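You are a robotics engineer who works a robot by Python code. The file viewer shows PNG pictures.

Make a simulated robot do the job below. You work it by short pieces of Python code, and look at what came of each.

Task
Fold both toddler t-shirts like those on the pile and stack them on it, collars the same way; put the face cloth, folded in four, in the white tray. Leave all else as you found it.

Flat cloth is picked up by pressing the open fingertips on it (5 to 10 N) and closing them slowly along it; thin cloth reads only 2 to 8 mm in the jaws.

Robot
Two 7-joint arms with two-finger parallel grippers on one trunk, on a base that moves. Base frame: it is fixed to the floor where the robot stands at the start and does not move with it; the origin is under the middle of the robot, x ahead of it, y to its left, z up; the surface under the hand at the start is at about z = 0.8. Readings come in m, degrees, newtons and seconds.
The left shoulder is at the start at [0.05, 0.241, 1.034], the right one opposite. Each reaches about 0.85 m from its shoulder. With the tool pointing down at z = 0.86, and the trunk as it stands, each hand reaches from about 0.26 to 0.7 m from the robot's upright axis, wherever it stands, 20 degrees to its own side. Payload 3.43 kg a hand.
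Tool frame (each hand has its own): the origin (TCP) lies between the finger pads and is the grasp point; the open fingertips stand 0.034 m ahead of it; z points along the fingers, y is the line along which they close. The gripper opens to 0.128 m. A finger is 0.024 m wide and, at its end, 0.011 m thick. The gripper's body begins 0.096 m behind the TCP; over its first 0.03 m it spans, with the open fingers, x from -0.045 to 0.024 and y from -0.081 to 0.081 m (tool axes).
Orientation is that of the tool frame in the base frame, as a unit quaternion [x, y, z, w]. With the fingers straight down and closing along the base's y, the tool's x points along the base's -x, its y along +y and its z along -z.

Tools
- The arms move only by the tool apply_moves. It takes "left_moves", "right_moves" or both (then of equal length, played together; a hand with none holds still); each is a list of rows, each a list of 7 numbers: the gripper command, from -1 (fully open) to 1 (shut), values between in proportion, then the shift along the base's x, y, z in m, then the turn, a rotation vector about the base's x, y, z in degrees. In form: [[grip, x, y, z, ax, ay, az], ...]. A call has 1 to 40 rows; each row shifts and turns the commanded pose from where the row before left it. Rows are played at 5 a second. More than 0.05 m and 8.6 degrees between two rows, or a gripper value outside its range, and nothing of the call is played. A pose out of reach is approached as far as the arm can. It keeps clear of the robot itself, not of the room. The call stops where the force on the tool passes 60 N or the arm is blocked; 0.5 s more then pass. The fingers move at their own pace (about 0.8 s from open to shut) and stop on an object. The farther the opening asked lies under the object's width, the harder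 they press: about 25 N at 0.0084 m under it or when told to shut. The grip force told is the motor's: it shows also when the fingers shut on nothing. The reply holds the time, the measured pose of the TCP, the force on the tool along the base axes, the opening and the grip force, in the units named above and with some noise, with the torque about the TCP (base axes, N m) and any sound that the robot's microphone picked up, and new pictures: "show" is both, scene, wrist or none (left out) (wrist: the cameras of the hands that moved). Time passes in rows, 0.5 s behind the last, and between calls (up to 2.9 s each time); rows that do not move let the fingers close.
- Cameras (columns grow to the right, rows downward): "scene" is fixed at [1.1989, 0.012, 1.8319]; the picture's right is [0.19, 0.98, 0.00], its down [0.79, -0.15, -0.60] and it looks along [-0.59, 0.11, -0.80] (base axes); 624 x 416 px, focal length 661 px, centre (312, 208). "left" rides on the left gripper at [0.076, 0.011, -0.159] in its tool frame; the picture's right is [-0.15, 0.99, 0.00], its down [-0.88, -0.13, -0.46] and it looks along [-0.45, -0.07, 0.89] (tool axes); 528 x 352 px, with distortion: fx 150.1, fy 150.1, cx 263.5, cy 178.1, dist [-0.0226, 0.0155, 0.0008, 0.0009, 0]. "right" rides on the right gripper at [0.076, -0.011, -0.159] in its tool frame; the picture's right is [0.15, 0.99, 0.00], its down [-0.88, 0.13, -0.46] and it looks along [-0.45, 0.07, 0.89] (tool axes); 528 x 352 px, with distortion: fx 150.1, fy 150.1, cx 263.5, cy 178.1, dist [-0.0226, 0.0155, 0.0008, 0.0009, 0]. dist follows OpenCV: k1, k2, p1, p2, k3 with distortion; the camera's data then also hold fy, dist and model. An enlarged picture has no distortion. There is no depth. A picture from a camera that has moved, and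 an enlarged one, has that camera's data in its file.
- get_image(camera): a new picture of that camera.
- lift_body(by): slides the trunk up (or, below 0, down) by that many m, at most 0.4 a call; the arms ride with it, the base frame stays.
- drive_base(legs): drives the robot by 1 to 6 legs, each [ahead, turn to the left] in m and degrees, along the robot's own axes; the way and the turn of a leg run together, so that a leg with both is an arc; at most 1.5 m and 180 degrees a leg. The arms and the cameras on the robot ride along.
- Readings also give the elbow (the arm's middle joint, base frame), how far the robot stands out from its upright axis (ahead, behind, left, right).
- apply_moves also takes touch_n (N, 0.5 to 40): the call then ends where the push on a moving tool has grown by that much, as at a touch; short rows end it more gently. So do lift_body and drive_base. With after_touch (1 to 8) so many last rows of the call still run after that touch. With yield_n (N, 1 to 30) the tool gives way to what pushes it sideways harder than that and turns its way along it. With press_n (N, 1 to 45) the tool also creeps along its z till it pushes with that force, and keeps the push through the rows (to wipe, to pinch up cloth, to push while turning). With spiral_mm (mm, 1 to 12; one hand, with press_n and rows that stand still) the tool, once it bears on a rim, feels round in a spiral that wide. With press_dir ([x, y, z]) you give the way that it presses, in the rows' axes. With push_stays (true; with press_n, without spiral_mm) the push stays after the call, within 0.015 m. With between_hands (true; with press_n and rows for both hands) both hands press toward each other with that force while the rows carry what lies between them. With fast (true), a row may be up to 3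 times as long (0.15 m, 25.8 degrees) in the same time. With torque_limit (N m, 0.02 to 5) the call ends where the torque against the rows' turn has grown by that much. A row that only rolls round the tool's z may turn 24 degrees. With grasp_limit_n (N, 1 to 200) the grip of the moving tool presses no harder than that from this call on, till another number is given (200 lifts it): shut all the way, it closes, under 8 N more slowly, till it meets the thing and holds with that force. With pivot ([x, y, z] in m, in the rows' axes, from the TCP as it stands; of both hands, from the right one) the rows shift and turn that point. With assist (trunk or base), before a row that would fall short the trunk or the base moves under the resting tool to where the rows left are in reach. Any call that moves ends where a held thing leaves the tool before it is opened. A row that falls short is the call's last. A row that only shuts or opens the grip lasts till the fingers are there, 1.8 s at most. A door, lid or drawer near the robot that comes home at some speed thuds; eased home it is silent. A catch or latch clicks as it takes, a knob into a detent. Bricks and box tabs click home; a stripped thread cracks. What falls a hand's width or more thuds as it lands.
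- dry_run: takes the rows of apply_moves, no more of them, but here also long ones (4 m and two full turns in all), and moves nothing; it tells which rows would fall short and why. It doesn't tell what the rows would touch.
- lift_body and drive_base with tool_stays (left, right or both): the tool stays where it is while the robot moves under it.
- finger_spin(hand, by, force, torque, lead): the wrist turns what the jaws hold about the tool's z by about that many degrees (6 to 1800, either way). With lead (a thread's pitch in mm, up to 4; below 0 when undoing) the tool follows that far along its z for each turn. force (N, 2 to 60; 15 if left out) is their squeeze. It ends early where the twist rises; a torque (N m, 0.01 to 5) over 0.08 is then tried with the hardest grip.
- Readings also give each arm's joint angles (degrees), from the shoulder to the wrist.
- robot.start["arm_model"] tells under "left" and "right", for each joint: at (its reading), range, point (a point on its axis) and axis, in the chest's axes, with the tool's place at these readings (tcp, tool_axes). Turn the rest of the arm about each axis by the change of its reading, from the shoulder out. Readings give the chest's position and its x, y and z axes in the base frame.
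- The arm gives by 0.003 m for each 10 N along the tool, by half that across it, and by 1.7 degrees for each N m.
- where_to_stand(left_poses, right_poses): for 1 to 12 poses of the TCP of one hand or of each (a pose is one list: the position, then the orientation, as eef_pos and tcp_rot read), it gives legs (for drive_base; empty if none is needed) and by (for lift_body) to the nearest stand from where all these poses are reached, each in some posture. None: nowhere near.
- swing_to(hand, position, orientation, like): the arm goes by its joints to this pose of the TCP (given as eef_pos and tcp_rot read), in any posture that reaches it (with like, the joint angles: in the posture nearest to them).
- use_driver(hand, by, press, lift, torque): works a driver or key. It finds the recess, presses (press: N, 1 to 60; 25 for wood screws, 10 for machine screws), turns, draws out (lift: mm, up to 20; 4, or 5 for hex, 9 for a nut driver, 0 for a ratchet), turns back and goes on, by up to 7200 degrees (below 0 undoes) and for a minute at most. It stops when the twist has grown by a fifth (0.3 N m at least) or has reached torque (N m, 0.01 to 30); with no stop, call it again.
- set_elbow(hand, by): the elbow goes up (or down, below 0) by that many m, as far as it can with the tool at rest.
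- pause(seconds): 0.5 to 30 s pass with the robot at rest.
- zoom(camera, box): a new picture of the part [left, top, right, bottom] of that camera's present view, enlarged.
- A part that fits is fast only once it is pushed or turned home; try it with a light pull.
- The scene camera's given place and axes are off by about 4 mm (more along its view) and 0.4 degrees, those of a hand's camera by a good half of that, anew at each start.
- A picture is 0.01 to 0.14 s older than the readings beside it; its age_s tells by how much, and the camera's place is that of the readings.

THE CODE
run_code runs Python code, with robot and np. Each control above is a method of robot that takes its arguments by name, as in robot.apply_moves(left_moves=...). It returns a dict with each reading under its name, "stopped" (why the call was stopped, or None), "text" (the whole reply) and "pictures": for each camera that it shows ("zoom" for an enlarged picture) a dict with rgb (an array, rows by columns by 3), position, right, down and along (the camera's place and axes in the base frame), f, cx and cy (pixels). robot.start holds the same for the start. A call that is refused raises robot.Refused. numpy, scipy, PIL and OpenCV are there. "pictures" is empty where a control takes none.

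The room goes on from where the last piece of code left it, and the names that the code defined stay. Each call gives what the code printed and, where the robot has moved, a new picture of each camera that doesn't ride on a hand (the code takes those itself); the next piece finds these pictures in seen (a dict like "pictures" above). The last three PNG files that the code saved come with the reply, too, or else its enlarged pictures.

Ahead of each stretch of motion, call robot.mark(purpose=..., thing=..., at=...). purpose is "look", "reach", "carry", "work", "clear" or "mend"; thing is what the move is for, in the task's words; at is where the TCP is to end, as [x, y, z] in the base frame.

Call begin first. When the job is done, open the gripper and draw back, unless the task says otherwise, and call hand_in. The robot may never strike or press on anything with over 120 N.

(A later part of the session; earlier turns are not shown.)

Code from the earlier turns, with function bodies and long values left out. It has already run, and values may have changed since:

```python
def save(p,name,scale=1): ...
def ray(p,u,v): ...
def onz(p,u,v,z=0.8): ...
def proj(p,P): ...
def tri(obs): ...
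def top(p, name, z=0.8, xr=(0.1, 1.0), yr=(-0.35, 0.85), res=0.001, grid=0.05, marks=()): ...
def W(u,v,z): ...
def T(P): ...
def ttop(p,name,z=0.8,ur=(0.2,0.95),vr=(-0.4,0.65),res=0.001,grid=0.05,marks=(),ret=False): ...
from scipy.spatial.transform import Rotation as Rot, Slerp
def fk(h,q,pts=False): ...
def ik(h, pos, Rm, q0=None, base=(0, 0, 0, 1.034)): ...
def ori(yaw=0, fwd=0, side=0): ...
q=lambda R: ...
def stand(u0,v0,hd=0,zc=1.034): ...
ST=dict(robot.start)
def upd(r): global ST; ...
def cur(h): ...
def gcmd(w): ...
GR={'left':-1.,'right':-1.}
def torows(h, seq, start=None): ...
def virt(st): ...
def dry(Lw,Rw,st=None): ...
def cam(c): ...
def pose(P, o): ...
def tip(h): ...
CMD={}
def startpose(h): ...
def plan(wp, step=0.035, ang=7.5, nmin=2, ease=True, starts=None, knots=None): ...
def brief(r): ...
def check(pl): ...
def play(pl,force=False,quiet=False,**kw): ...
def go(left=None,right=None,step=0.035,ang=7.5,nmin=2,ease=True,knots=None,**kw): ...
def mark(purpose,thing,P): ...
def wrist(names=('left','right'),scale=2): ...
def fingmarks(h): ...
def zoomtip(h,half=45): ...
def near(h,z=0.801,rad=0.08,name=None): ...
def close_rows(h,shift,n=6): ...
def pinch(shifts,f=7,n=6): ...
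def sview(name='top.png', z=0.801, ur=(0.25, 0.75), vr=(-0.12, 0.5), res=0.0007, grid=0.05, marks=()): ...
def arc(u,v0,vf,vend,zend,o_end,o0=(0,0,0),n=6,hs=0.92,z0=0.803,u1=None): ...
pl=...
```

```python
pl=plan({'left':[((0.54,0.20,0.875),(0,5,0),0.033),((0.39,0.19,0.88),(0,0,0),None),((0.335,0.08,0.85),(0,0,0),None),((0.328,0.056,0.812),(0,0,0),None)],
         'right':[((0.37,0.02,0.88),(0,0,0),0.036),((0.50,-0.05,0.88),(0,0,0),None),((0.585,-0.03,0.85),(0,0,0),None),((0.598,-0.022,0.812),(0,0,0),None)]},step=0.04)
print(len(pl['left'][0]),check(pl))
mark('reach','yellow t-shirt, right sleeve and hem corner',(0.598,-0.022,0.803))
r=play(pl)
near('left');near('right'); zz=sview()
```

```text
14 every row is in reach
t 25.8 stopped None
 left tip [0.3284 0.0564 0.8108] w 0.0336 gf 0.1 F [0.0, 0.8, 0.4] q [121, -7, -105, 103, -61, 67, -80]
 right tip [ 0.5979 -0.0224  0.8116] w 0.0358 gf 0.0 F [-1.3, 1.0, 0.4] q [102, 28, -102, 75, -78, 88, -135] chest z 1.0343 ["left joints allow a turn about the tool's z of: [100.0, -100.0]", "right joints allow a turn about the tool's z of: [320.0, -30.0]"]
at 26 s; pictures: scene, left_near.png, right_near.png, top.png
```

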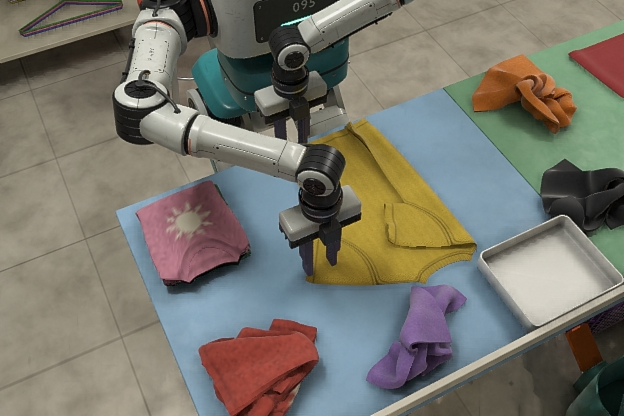

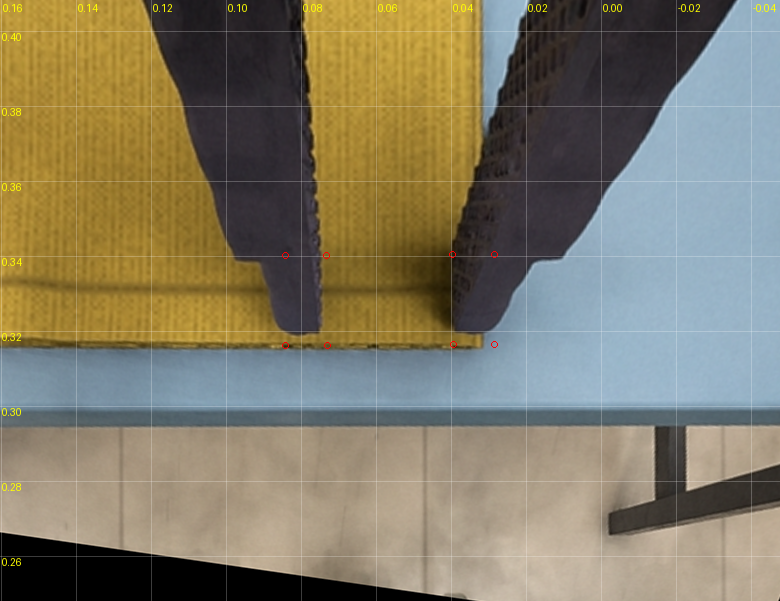

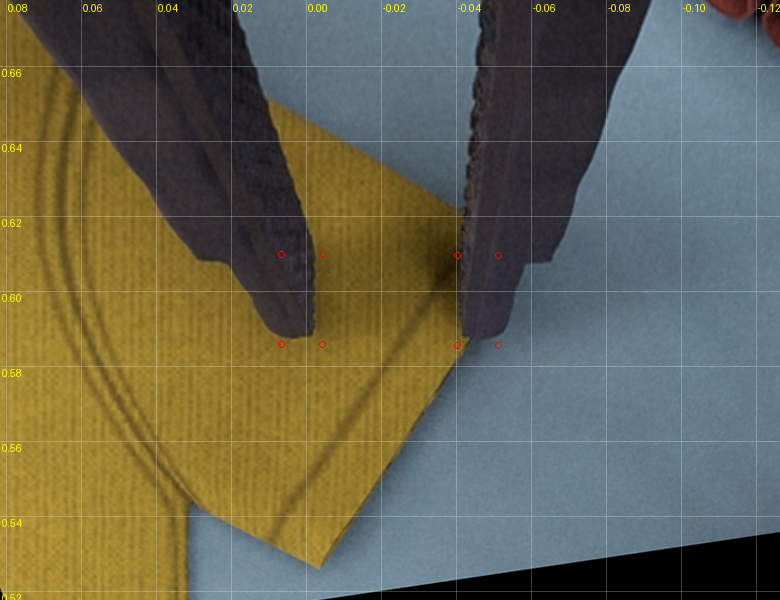

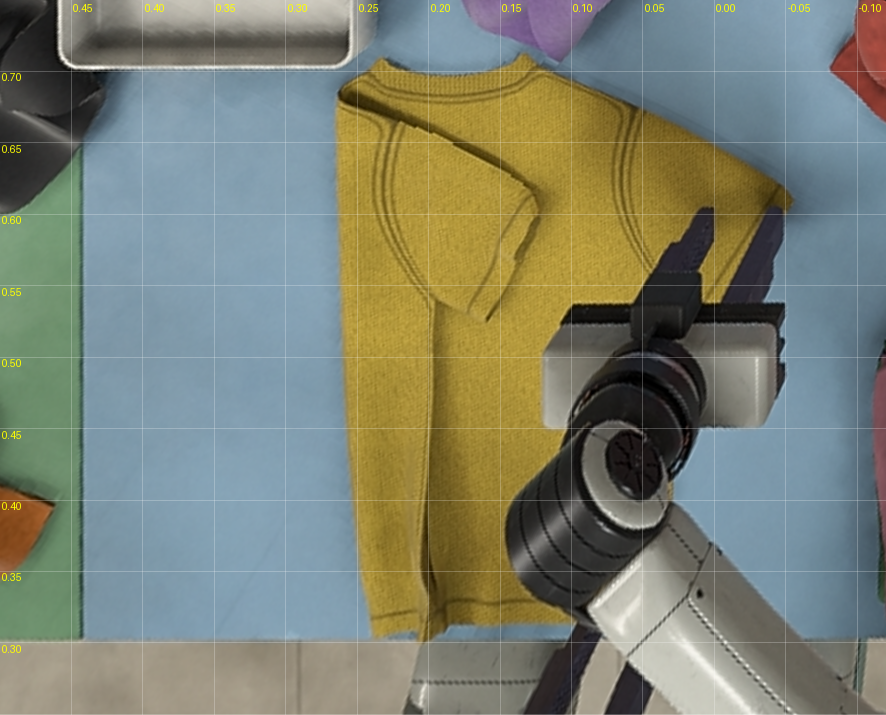

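```python
def zoomat(c,P,half=45,name=None,scale=1.5):
    cc=cam(c); uv=proj(cc,W(*P)); Wd,Ht=(624,416) if c=='scene' else (528,352)
    l_=int(np.clip(uv[0]-half*1.5,0,Wd-3*half)); t_=int(np.clip(uv[1]-half,0,Ht-2*half))
    z_=robot.zoom(camera=c,box=[l_,t_,l_+int(3*half),t_+int(2*half)])['pictures']['zoom']
    if name: save(z_,name,scale)
    return z_
zoomat('left',(0.34,0.21,0.805),45,'a.png');zoomat('scene',(0.35,0.21,0.805),35,'b.png');zoomat('right',(0.36,0.21,0.805),45,'c.png');
```

```text
at 26 s; pictures: a.png, b.png, c.png
```

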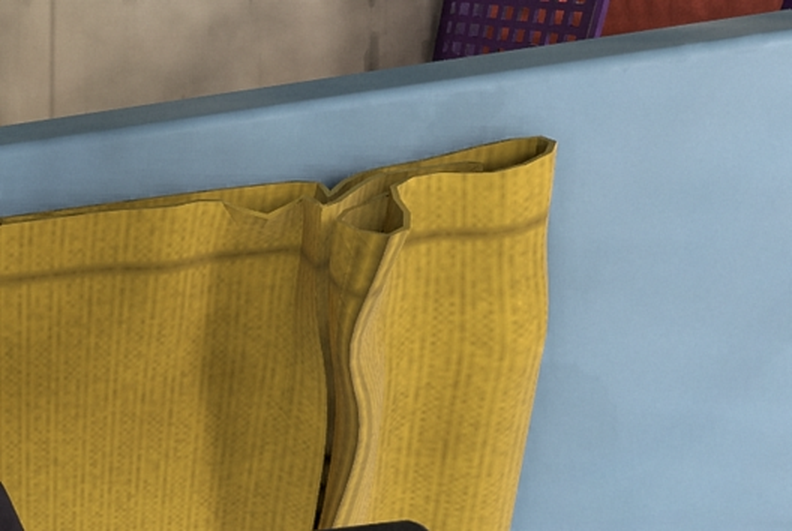

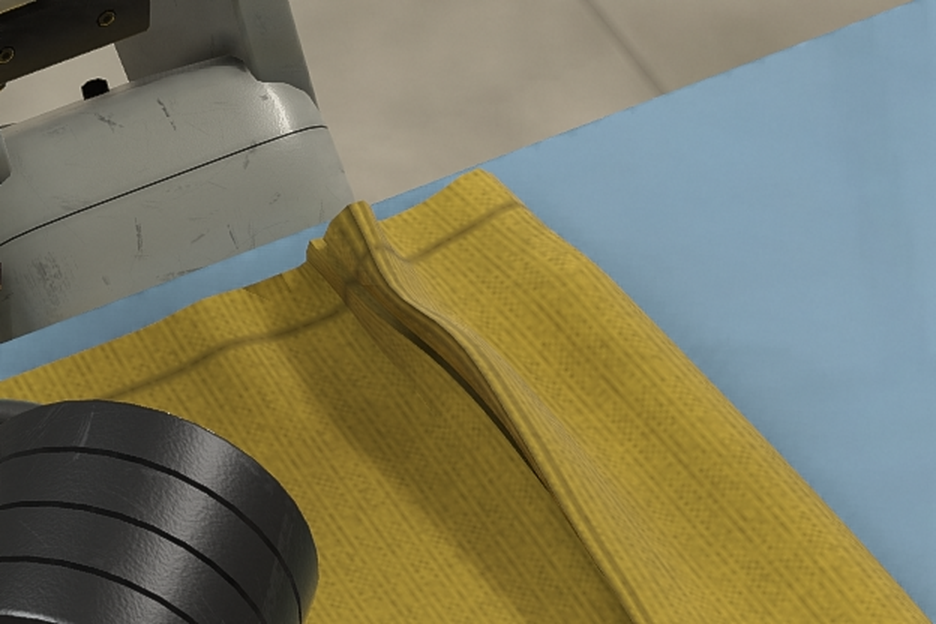

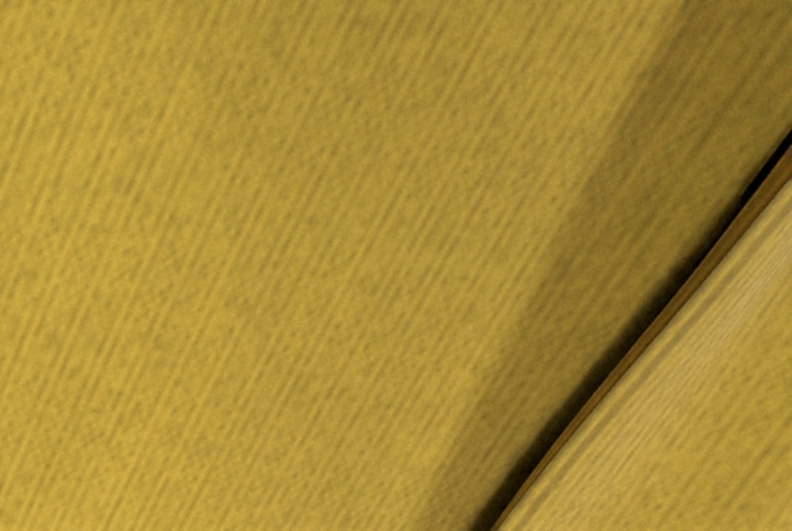

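```python
def close_rows(h,shift,n=6):
    w=ST[h+'_gripper_width']; rows=[]
    s=W(*shift); fr=np.minimum(1,(np.arange(n+1)+1.7)/n); df=np.diff(np.r_[0,fr])
    for i in range(n+1): rows.append([gcmd(max(0,w*(1-(i+1)/n))),*map(float,s*df[i]),0,0,0])
    return rows
def press(hs,f=7,n=4):
    r=upd(robot.apply_moves(**{h+'_moves':[[GR[h],0,0,0,0,0,0]]*n for h in hs},press_n=f))
    for h in hs: CMD.pop(h,None)
    brief(r); return r
def startpose(h):
    p_,R=cur(h)
    if h in CMD and np.linalg.norm(CMD[h][0]-p_)<0.002 and Rot.from_matrix(CMD[h][1]@R.T).magnitude()<0.015: return CMD[h]
    F=np.array(ST[h+'_wrist_force']); fz=F@R[:,2]
    if fz<-4: p_=p_-R[:,2]*fz*0.0003
    return p_,R
r=go(left=[((0.328,0.053,0.804),(0,0,0),None)],right=[((0.599,-0.026,0.804),(0,0,0),None)],quiet=True)
press(['left','right'])
r=pinch({'left':(0,0.0145,0),'right':(0,0.016,0)})
save(zoomtip('left'),'left.png',1.5);save(zoomtip('right'),'right.png',1.5); zz=sview()
```

```text
t 28.3 stopped None
 left tip [0.328  0.0537 0.8026] w 0.0326 gf 0.1 F [1.0, 0.3, 7.0] q [121, -8, -106, 103, -62, 66, -80]
 right tip [ 0.5993 -0.0259  0.8019] w 0.0358 gf 0.1 F [-0.9, -0.6, 7.6] q [101, 29, -102, 75, -79, 86, -135] chest z 1.0344 ["left joints allow a turn about the tool's z of: [100.0, -80.0]", "right joints allow a turn about the tool's z of: [320.0, -30.0]"]
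t 34.7 stopped None
 left tip [0.3278 0.0671 0.8027] w 0.0064 gf 3.8 F [1.3, -3.0, 5.3] q [121, -5, -106, 106, -63, 66, -79]
 right tip [ 0.5997 -0.0096  0.8021] w 0.0032 gf 25.1 F [-1.1, 0.4, 7.9] q [101, 27, -102, 74, -78, 86, -134] chest z 1.0344 ["left joints allow a turn about the tool's z of: [100.0, -120.0]", "right joints allow a turn about the tool's z of: [320.0, -30.0]"]
at 35 s; pictures: scene, left.png, right.png, top.png
```

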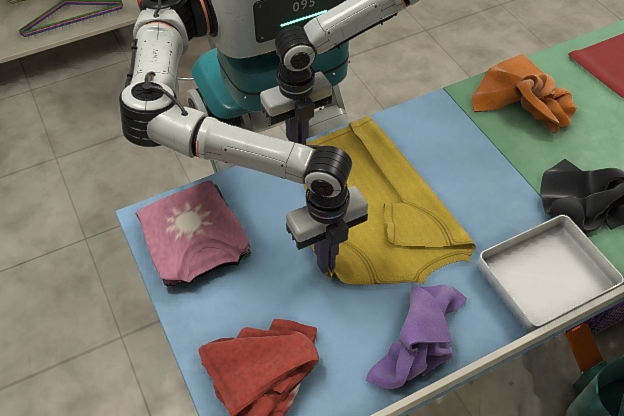

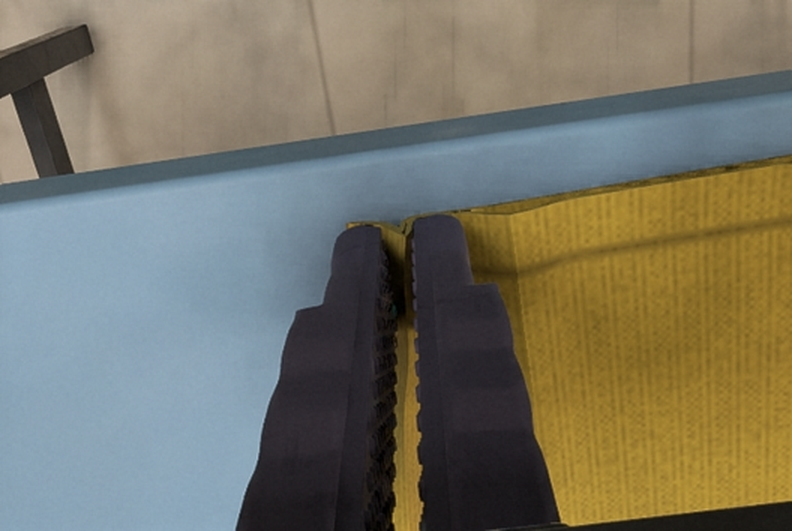

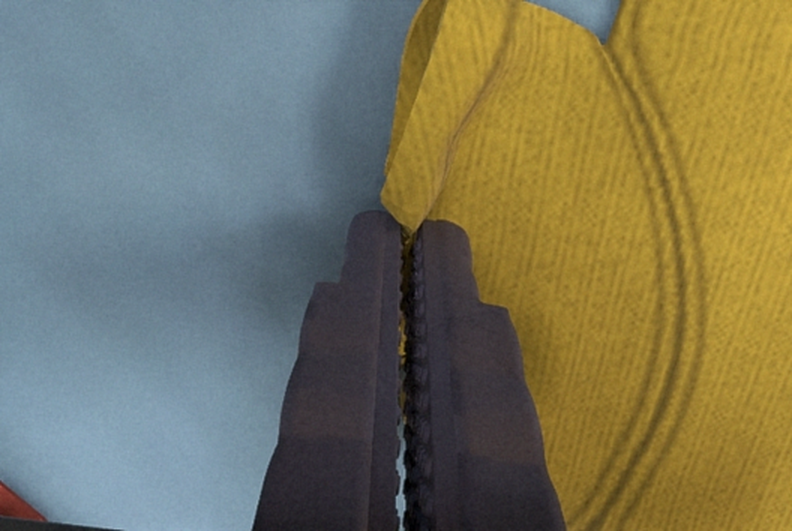

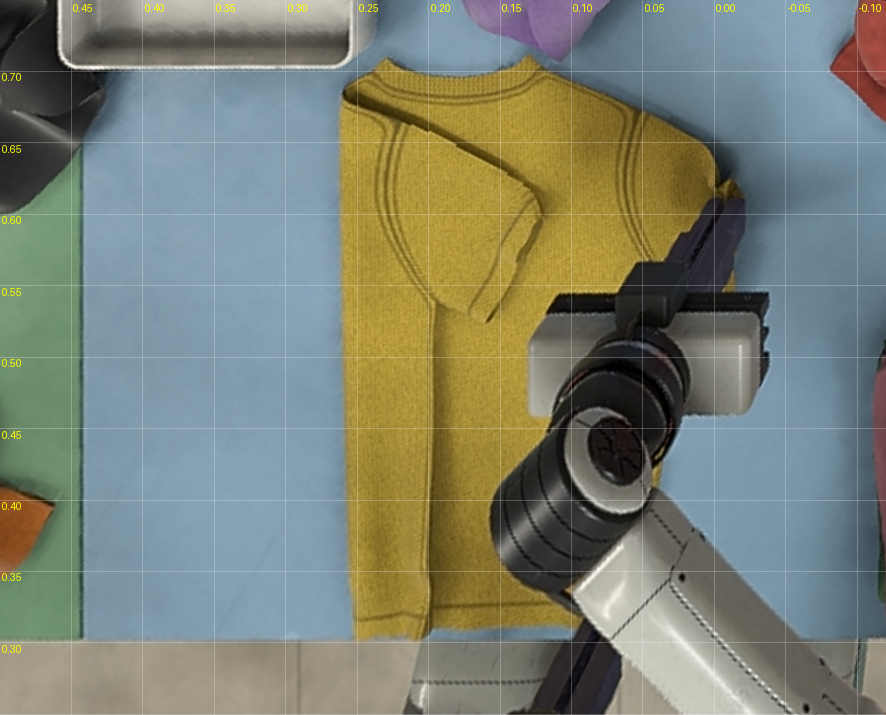

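```python
r=upd(robot.pause(seconds=0.5)); brief(r)
if r['left_finger_force']>15:
    pl=plan({'right':arc(0.5997,-0.0096,0.097,0.199,0.820,(0,20,-16)),'left':arc(0.3278,0.0671,0.097,0.122,0.815,(0,0,-32))},step=0.022)
    print(len(pl['left'][0]),check(pl))
    mark('work','fold the yellow t-shirt, right side',(0.599,0.199,0.82))
    r=play(pl)
    save(zoomtip('left',70),'left.png',1.5);save(zoomtip('right',70),'right.png',1.5)
    zz=sview()
```

```text
t 35.2 stopped None
 left tip [0.3278 0.0671 0.8027] w 0.0064 gf 2.9 F [1.1, -2.9, 5.4] q [121, -5, -106, 106, -63, 66, -79]
 right tip [ 0.5997 -0.0096  0.8021] w 0.0032 gf 25.3 F [-1.0, 0.6, 7.9] q [101, 27, -102, 74, -78, 86, -134] chest z 1.0344
at 35 s; pictures: scene
```

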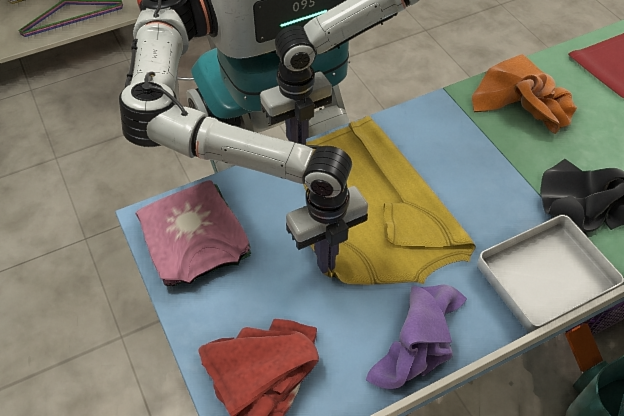

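```python
mark('reach','yellow t-shirt, right hem corner',(0.328,0.067,0.803))
r=upd(robot.apply_moves(left_moves=[[1,0,0,0,0,0,0]])); brief(r)
```

```text
t 35.5 stopped None
 left tip [0.3279 0.0672 0.8027] w 0.0064 gf 3.1 F [1.0, -3.0, 5.4] q [121, -5, -106, 106, -63, 66, -79]
 right tip [ 0.5997 -0.0096  0.8021] w 0.0032 gf 24.9 F [-1.0, 0.5, 7.9] q [101, 27, -102, 74, -78, 86, -134] chest z 1.0344 ["left joints allow a turn about the tool's z of: [100.0, -120.0]"]
at 36 s; pictures: scene
```

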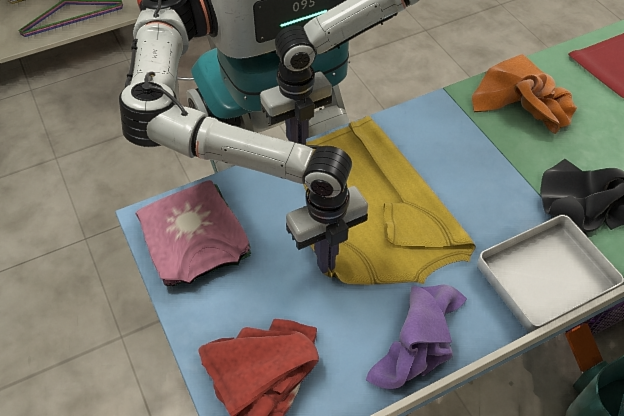

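```python
mark('mend','yellow t-shirt, right hem corner',(0.328,0.067,0.803))
r=upd(robot.apply_moves(left_moves=[[gcmd(0.010),0,0,0,0,0,0],[1,0,0,0,0,0,0]])); brief(r)
save(zoomtip('left'),'left.png',1.5)
```

```text
t 37.1 stopped None
 left tip [0.3277 0.0673 0.8032] w 0.0042 gf 25.0 F [1.5, -1.2, 1.7] q [121, -6, -106, 106, -63, 66, -79]
 right tip [ 0.5997 -0.0096  0.8021] w 0.0032 gf 24.7 F [-1.3, 0.4, 8.1] q [101, 27, -102, 74, -78, 86, -134] chest z 1.0344 ["left joints allow a turn about the tool's z of: [100.0, -120.0]"]
at 37 s; pictures: scene, left.png
```

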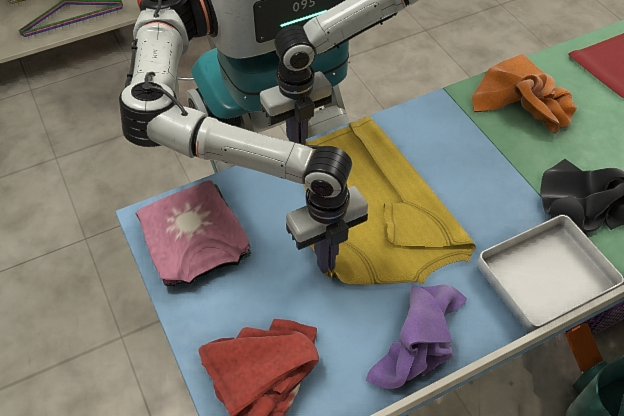

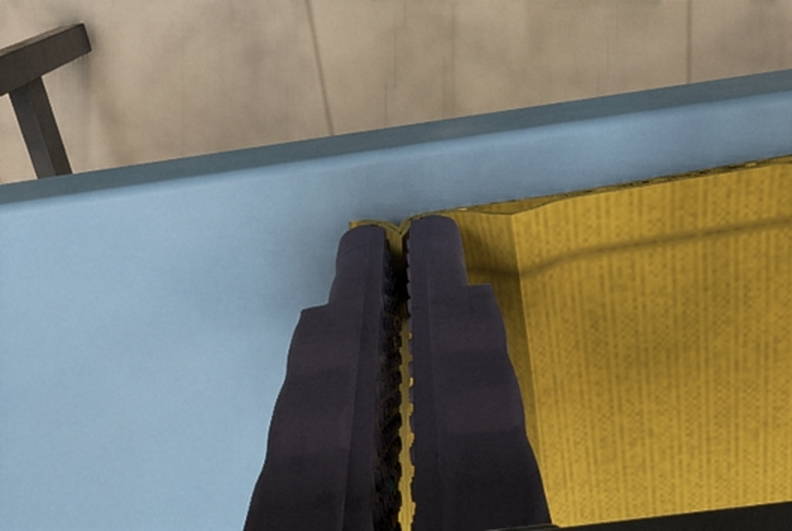

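```python
def close_rows(h,shift,n=4):
    w=ST[h+'_gripper_width']; rows=[]
    ws=list(np.linspace(w,0.0135,n+1)[1:])+[0,0]
    s=W(*shift); fr=np.r_[(w-np.array(ws[:n]))/w+0.08,0.93,1.0]; df=np.diff(np.r_[0,fr])
    for i in range(n+2): rows.append([gcmd(ws[i]),*map(float,s*df[i]),0,0,0])
    return rows
def pinch(shifts,f=7,n=4):
    r=upd(robot.apply_moves(**{h+'_moves':close_rows(h,s,n) for h,s in shifts.items()},press_n=f))
    for h in shifts: GR[h]=1.; CMD.pop(h,None)
    brief(r); return r
pl=plan({'right':arc(0.5997,-0.0096,0.097,0.199,0.820,(0,20,-16)),'left':arc(0.3278,0.0671,0.097,0.122,0.815,(0,0,-32))},step=0.022)
print(len(pl['left'][0]),check(pl))
mark('work','fold the yellow t-shirt, right side',(0.599,0.199,0.82))
r=play(pl)
save(zoomtip('left',70),'left.png',1.5);save(zoomtip('right',70),'right.png',1.5)
zz=sview()
```

```text
17 every row is in reach
t 40.9 stopped None
 left tip [0.3282 0.1235 0.8113] w 0.0042 gf 25.2 F [2.2, -1.6, 0.1] q [115, 34, -112, 136, -86, 38, -80]
 right tip [0.5993 0.1996 0.8178] w 0.0032 gf 25.5 F [-0.8, 0.4, 0.1] q [106, -13, -108, 60, -90, 87, -111] chest z 1.0335 ["left joints allow a turn about the tool's z of: [90.0, -360.0]", "right joints allow a turn about the tool's z of: [280.0, -60.0]"]
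at 41 s; pictures: scene, left.png, right.png, top.png
```

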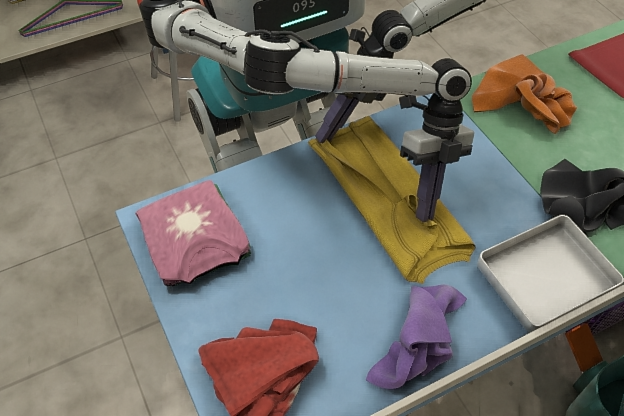

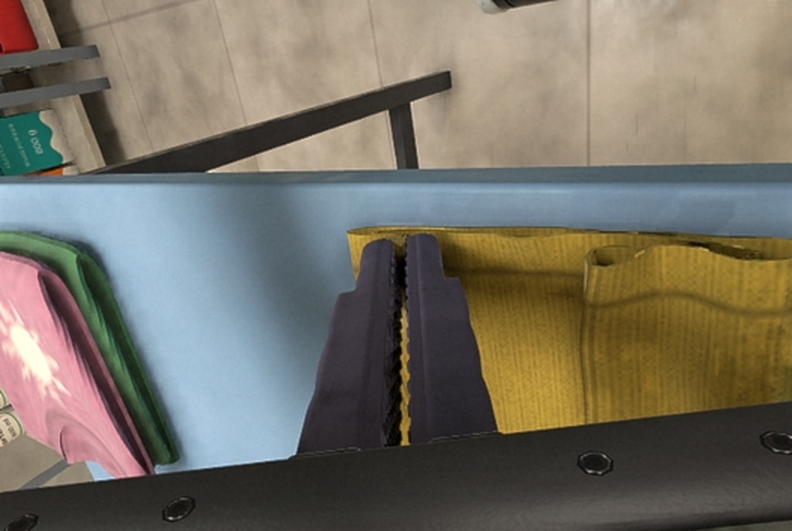

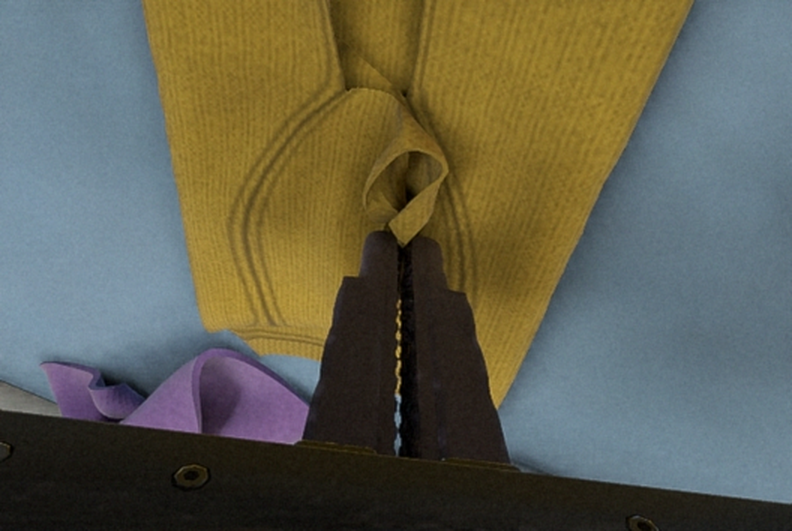

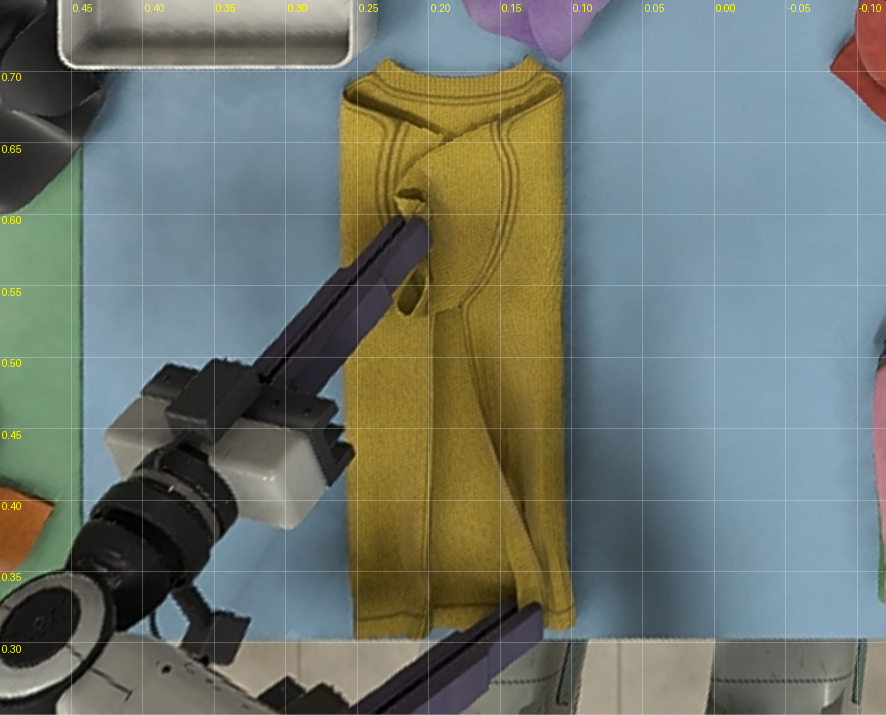

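```python
mark('clear','yellow t-shirt, right side',(0.599,0.25,0.86))
r=go(left=[((0.328,0.122,0.8165),(0,0,-20),0.022),((0.330,0.130,0.817),(0,0,-5),None),((0.330,0.155,0.817),(0,0,0),None),((0.332,0.18,0.83),(0,0,0),None),((0.335,0.20,0.86),(0,0,0),None)],
     right=[((0.599,0.194,0.820),(0,20,-10),0.022),((0.599,0.20,0.819),(0,20,-2),None),((0.599,0.235,0.818),(0,20,0),None),((0.599,0.255,0.825),(0,20,0),None),((0.59,0.25,0.86),(0,20,0),None)],step=0.015,ang=5)
save(zoomtip('left',70),'left.png',1.5);save(zoomtip('right',70),'right.png',1.5); zz=sview()
```

```text
t 44.4 stopped None
 left tip [0.3351 0.2001 0.8602] w 0.0221 gf 0.0 F [1.2, -1.6, -1.8] q [128, 22, -105, 124, -59, 72, -87]
 right tip [0.5896 0.2495 0.8609] w 0.0221 gf 0.0 F [-1.0, 1.2, -0.2] q [108, -8, -100, 66, -88, 81, -106] chest z 1.0348 ["left joints allow a turn about the tool's z of: [90.0, -230.0]", "right joints allow a turn about the tool's z of: [280.0, -60.0]"]
at 44 s; pictures: scene, left.png, right.png, top.png
```

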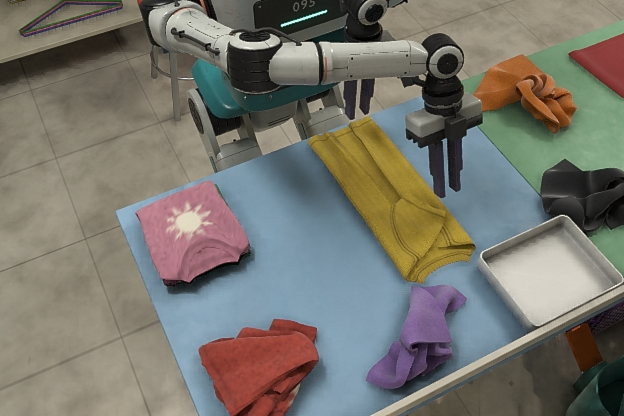

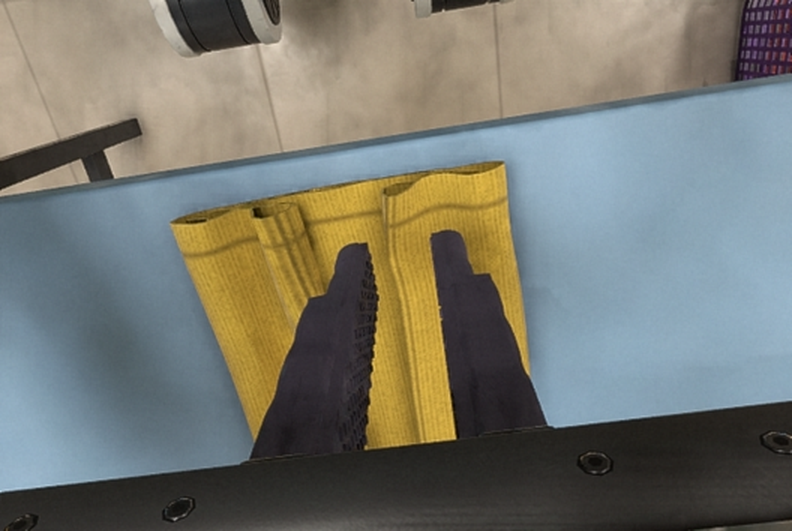

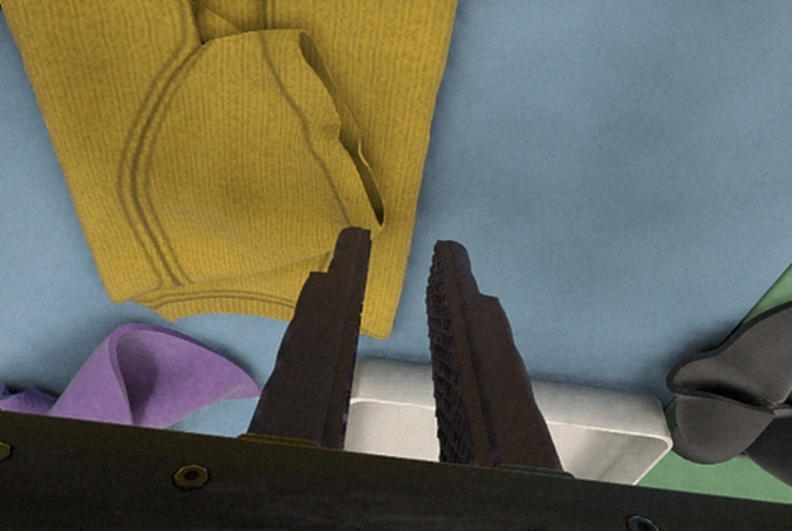

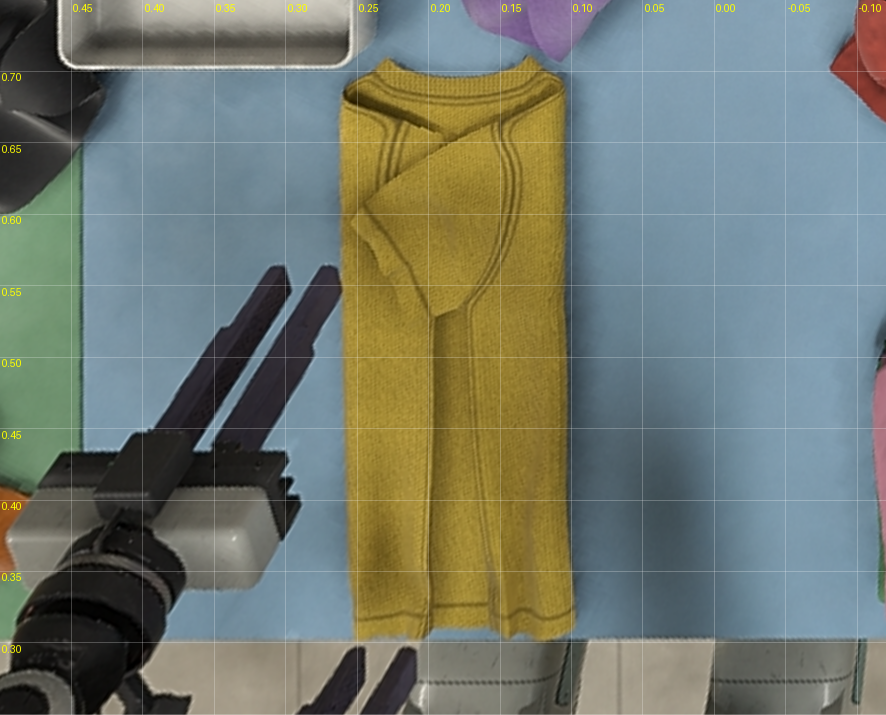

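```python
def tryplan(wp,**kw):
    pl=plan(wp,**kw); n=len(next(iter(pl.values()))[0])
    # thin out to at most 40 rows for the dry run
    args={}
    idx=np.unique(np.round(np.linspace(0,n-1,min(n,40))).astype(int))
    for h,v in pl.items(): args[h+'_moves']=torows(h,[v[1][i] for i in idx],startpose(h))
    return n,robot.dry_run(**args)['text']
for t_ in (10,14,18,22):
    Lw=[((0.36,0.32,0.89),(40,0,-t_/2),0.04),((0.335,0.25,0.86),(90,5,-t_),None),((0.335,0.238,0.806),(90,5,-t_),None),((0.5,0.24,0.98),(90,5,-t_),None),((0.68,0.24,0.82),(90,10,-t_),None)]
    Rw=[((0.48,0.08,0.89),(-40,10,t_/2),0.04),((0.335,0.11,0.86),(-90,5,t_),None),((0.335,0.118,0.806),(-90,5,t_),None),((0.5,0.12,0.98),(-90,5,t_),None),((0.68,0.12,0.82),(-90,10,t_),None)]
    print(t_,tryplan({'left':Lw,'right':Rw}))
```

```text
10 (33, 'every row is in reach')
14 (33, 'every row is in reach')
18 (33, 'every row is in reach')
22 (33, 'left hand would fall short: row 17 (row 17: joint 4 at its end (1 is at the shoulder); short by 0.021 m and 0.0 degrees; another posture of the arm reaches the last pose; with assist the robot looks for a place from which the rows are in reach)')
at 44 s; pictures: scene
```

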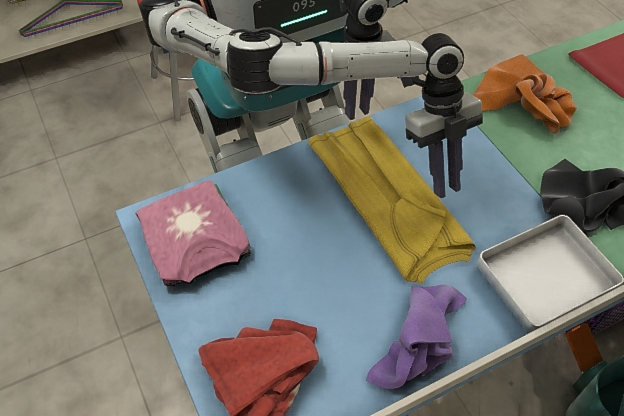

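```python
for t_ in (0,4,7):
    Lw=[((0.36,0.32,0.89),(40,0,-t_/2),0.04),((0.335,0.25,0.86),(90,5,-t_),None),((0.335,0.238,0.806),(90,5,-t_),None)]
    Rw=[((0.48,0.08,0.89),(-40,10,t_/2),0.04),((0.335,0.11,0.86),(-90,5,t_),None),((0.335,0.118,0.806),(-90,5,t_),None)]
    print(t_,tryplan({'left':Lw,'right':Rw}))
zoomat('scene',(0.47,0.22,1.02),50,'a.png')
st0=stand(0.0466,0.151)
for hd in (0,-15,-25):
  st=stand(0.0466,0.151,hd)
  print(hd)
  for h,P,o in [('left',(0.535,0.115,0.81),(0,28,8)),('right',(0.67,0.115,0.81),(0,14,8)),('left',(0.36,-0.27,0.97),(0,15,-30)),('right',(0.50,-0.27,0.97),(0,0,-30)),('left',(0.36,-0.14,0.85),(0,15,-30)),('right',(0.50,-0.14,0.85),(0,0,-30))]:
    p_,R=pose(P,o); qq,e=ik(h,p_,R,base=st); print(h,P,o,np.round(qq),round(e,1))
```

```text
0 (17, 'left hand would fall short: row 17 (row 17: the arm would meet the other arm; short by 0.009 m and 0.0 degrees; another posture of the arm reaches the last pose; with assist the robot looks for a place from which the rows are in reach)\nright hand would fall short: row 17 (row 17: the arm would meet the other arm; short by 0.009 m and 0.0 degrees; the last pose is in reach with the trunk moved by 0.15 m; with assist the robot looks for a place from which the rows are in reach)')
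4 (17, 'every row is in reach')
7 (17, 'every row is in reach')
0
left (0.535, 0.115, 0.81) (0, 28, 8) [ 114.   -2. -111.   95.  -96.   77.  -85.] 0.0
right (0.67, 0.115, 0.81) (0, 14, 8) [ 106.   11. -113.   65.  -73.   65. -129.] 0.0
left (0.36, -0.27, 0.97) (0, 15, -30) [122. -21. -90.  78. -82.  45. -70.] 74.9
right (0.5, -0.27, 0.97) (0, 0, -30) [ 139.   47. -127.   95.  -83.  108. -146.] 0.0
left (0.36, -0.14, 0.85) (0, 15, -30) [ 108.  -18.  -94.   93. -101.   59.  -56.] 0.0
right (0.5, -0.14, 0.85) (0, 0, -30) [ 123.   32. -124.  102.  -80.   97. -121.] 0.0
-15
left (0.535, 0.115, 0.81) (0, 28, 8) [ 115.   15. -113.  110.  -98.   82.  -74.] 0.0
right (0.67, 0.115, 0.81) (0, 14, 8) [ 100.  -18. -111.   31.  -64.   70. -148.] 0.0
left (0.36, -0.27, 0.97) (0, 15, -30) [121. -21. -90.  69. -84.  62. -66.] 20.1
right (0.5, -0.27, 0.97) (0, 0, -30) [ 130.   24. -122.   78.  -79.  100. -154.] 0.0
left (0.36, -0.14, 0.85) (0, 15, -30) [ 111.   -5.  -97.  104. -104.   62.  -43.] 0.0
right (0.5, -0.14, 0.85) (0, 0, -30) [ 117.   10. -119.   84.  -79.   95. -131.] 0.0
-25
left (0.535, 0.115, 0.81) (0, 28, 8) [ 117.   27. -116.  119.  -98.   85.  -67.] 0.0
right (0.67, 0.115, 0.81) (0, 14, 8) [  93.  -21.  -90.   37.  -89.   69. -146.] 31.8
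left (0.36, -0.27, 0.97) (0, 15, -30) [ 131.  -17. -104.   70.  -69.   59.  -63.] 0.0
right (0.5, -0.27, 0.97) (0, 0, -30) [ 124.    9. -118.   64.  -78.   98. -161.] 0.0
left (0.36, -0.14, 0.85) (0, 15, -30) [ 115.    4. -102.  112. -104.   62.  -34.] 0.0
right (0.5, -0.14, 0.85) (0, 0, -30) [ 116.   -4. -119.   71.  -77.   92. -139.] 0.0
at 44 s; pictures: scene, a.png
```

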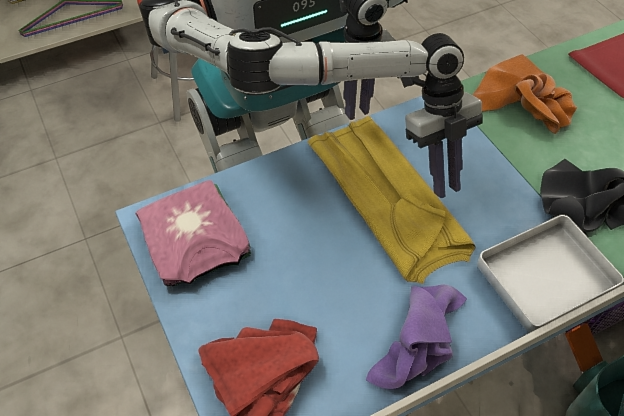

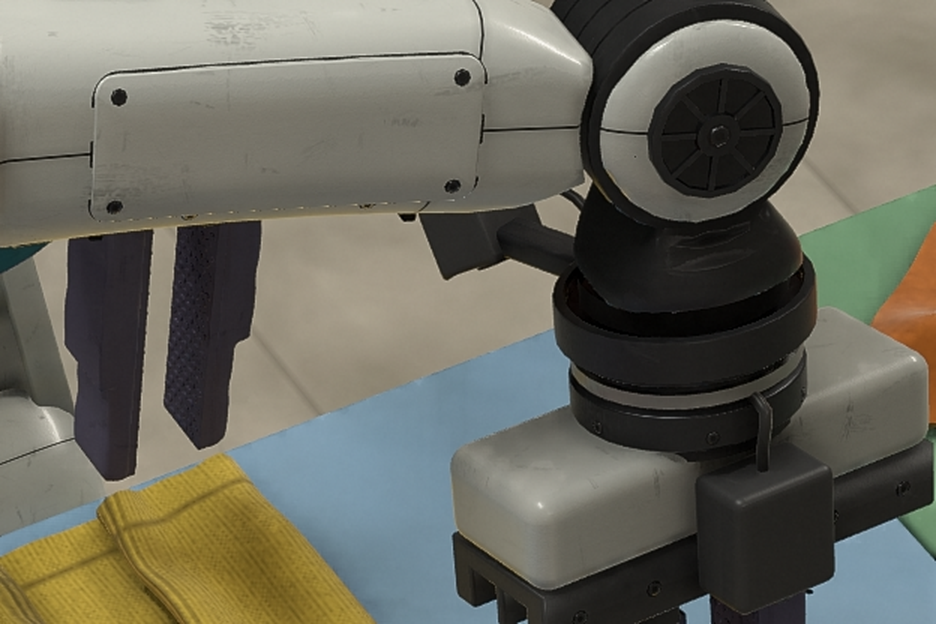

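```python
Lw=[((0.345,0.29,0.88),(40,0,-7),0.036),((0.338,0.24,0.85),(88,2,-14),None),((0.338,0.232,0.818),(90,2,-14),None)]
Rw=[((0.48,0.09,0.885),(-40,10,7),0.036),((0.345,0.11,0.85),(-88,2,14),None),((0.338,0.117,0.818),(-90,2,14),None)]
print(tryplan({'left':Lw,'right':Rw}))
mark('reach','yellow t-shirt, hem corners',(0.338,0.117,0.808))
r=go(Lw,Rw)
near('left',z=0.804);near('right',z=0.804); save(cam('left'),'l.png',2)
```

```text
(16, 'every row is in reach')
t 48.0 stopped None
 left tip [0.3374 0.2311 0.8178] w 0.0362 gf 0.1 F [2.5, -1.0, 1.0] q [137, 36, -126, 138, -67, 47, -6]
 right tip [0.3374 0.1168 0.8186] w 0.0362 gf 0.1 F [-1.7, 0.7, -0.4] q [113, 33, -101, 134, -79, 65, 9] chest z 1.0341 ["left joints allow a turn about the tool's z of: [170.0, -200.0]", "right joints allow a turn about the tool's z of: [230.0, -180.0]"]
at 48 s; pictures: scene, left_near.png, right_near.png, l.png
```

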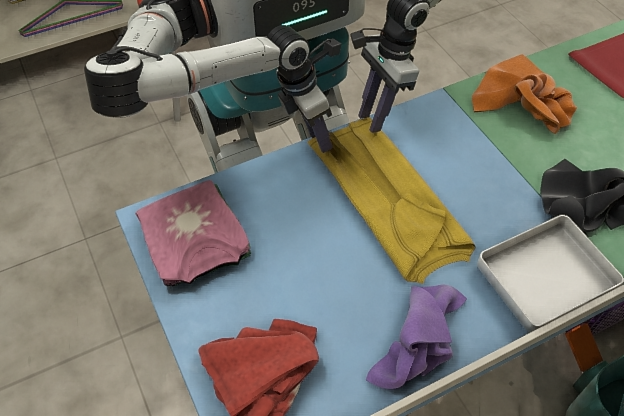

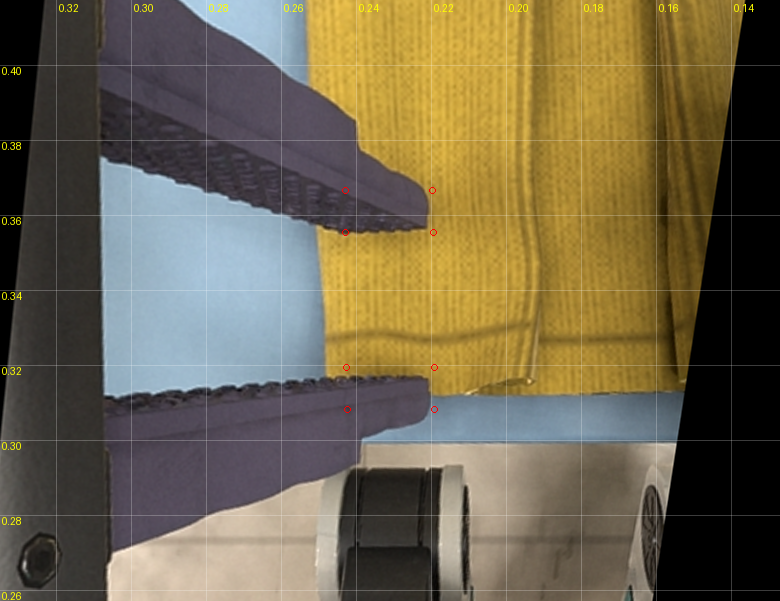

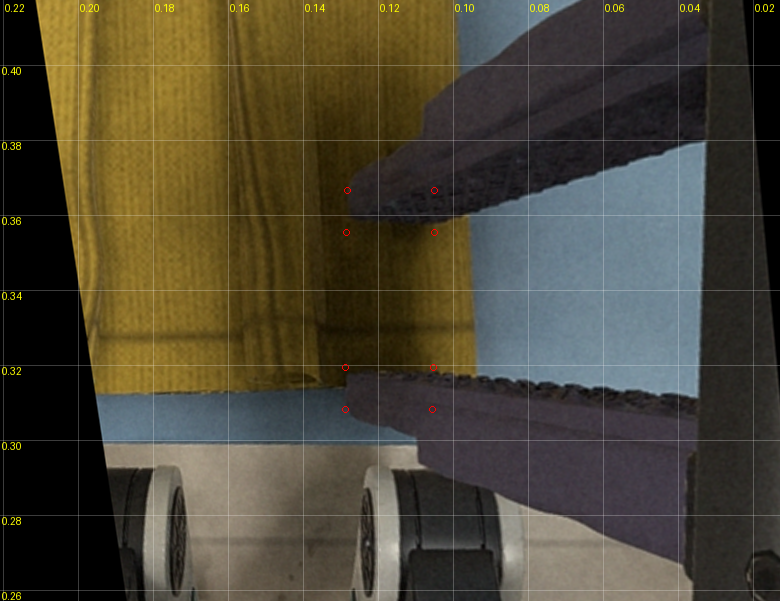

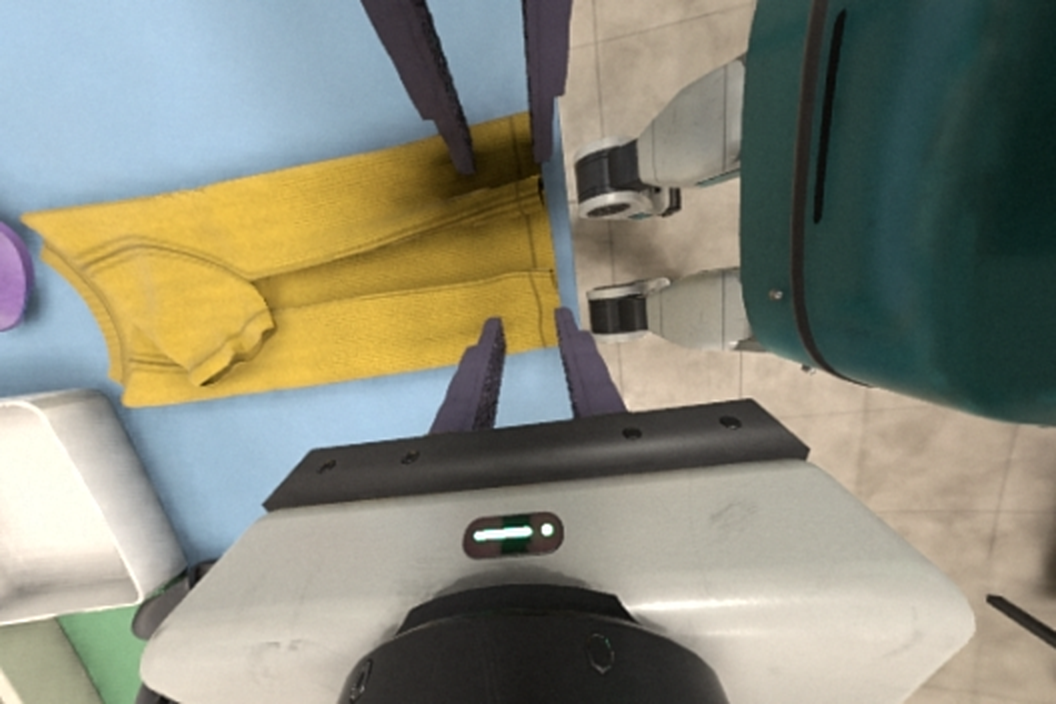

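```python
r=go(left=[((0.337,0.231,0.810),(90,2,-14),None)],right=[((0.339,0.114,0.810),(-90,2,14),None)],quiet=True)
press(['left','right'])
r=pinch({'left':(0.006,0,0),'right':(0.006,0,0)})
save(zoomtip('left'),'left.png',1.5);save(zoomtip('right'),'right.png',1.5); zz=sview()
```

```text
t 49.9 stopped None
 left tip [0.3372 0.2289 0.8063] w 0.0362 gf 0.1 F [1.8, 0.3, 8.9] q [135, 35, -127, 138, -70, 45, -3]
 right tip [0.3389 0.1156 0.8061] w 0.0358 gf 0.0 F [-0.1, 0.0, 7.7] q [111, 33, -102, 134, -82, 64, 9] chest z 1.0344 ["left joints allow a turn about the tool's z of: [170.0, -200.0]", "right joints allow a turn about the tool's z of: [230.0, -180.0]"]
t 52.6 stopped None
 left tip [0.3428 0.2286 0.8068] w 0.0042 gf 25.0 F [0.6, -1.6, 7.9] q [135, 35, -127, 138, -70, 46, -4]
 right tip [0.3441 0.1165 0.8058] w 0.0051 gf 6.1 F [-2.4, 2.0, 7.1] q [111, 33, -102, 133, -81, 64, 8] chest z 1.0341 ["left joints allow a turn about the tool's z of: [170.0, -200.0]", "right joints allow a turn about the tool's z of: [230.0, -180.0]"]
at 53 s; pictures: scene, left.png, right.png, top.png
```

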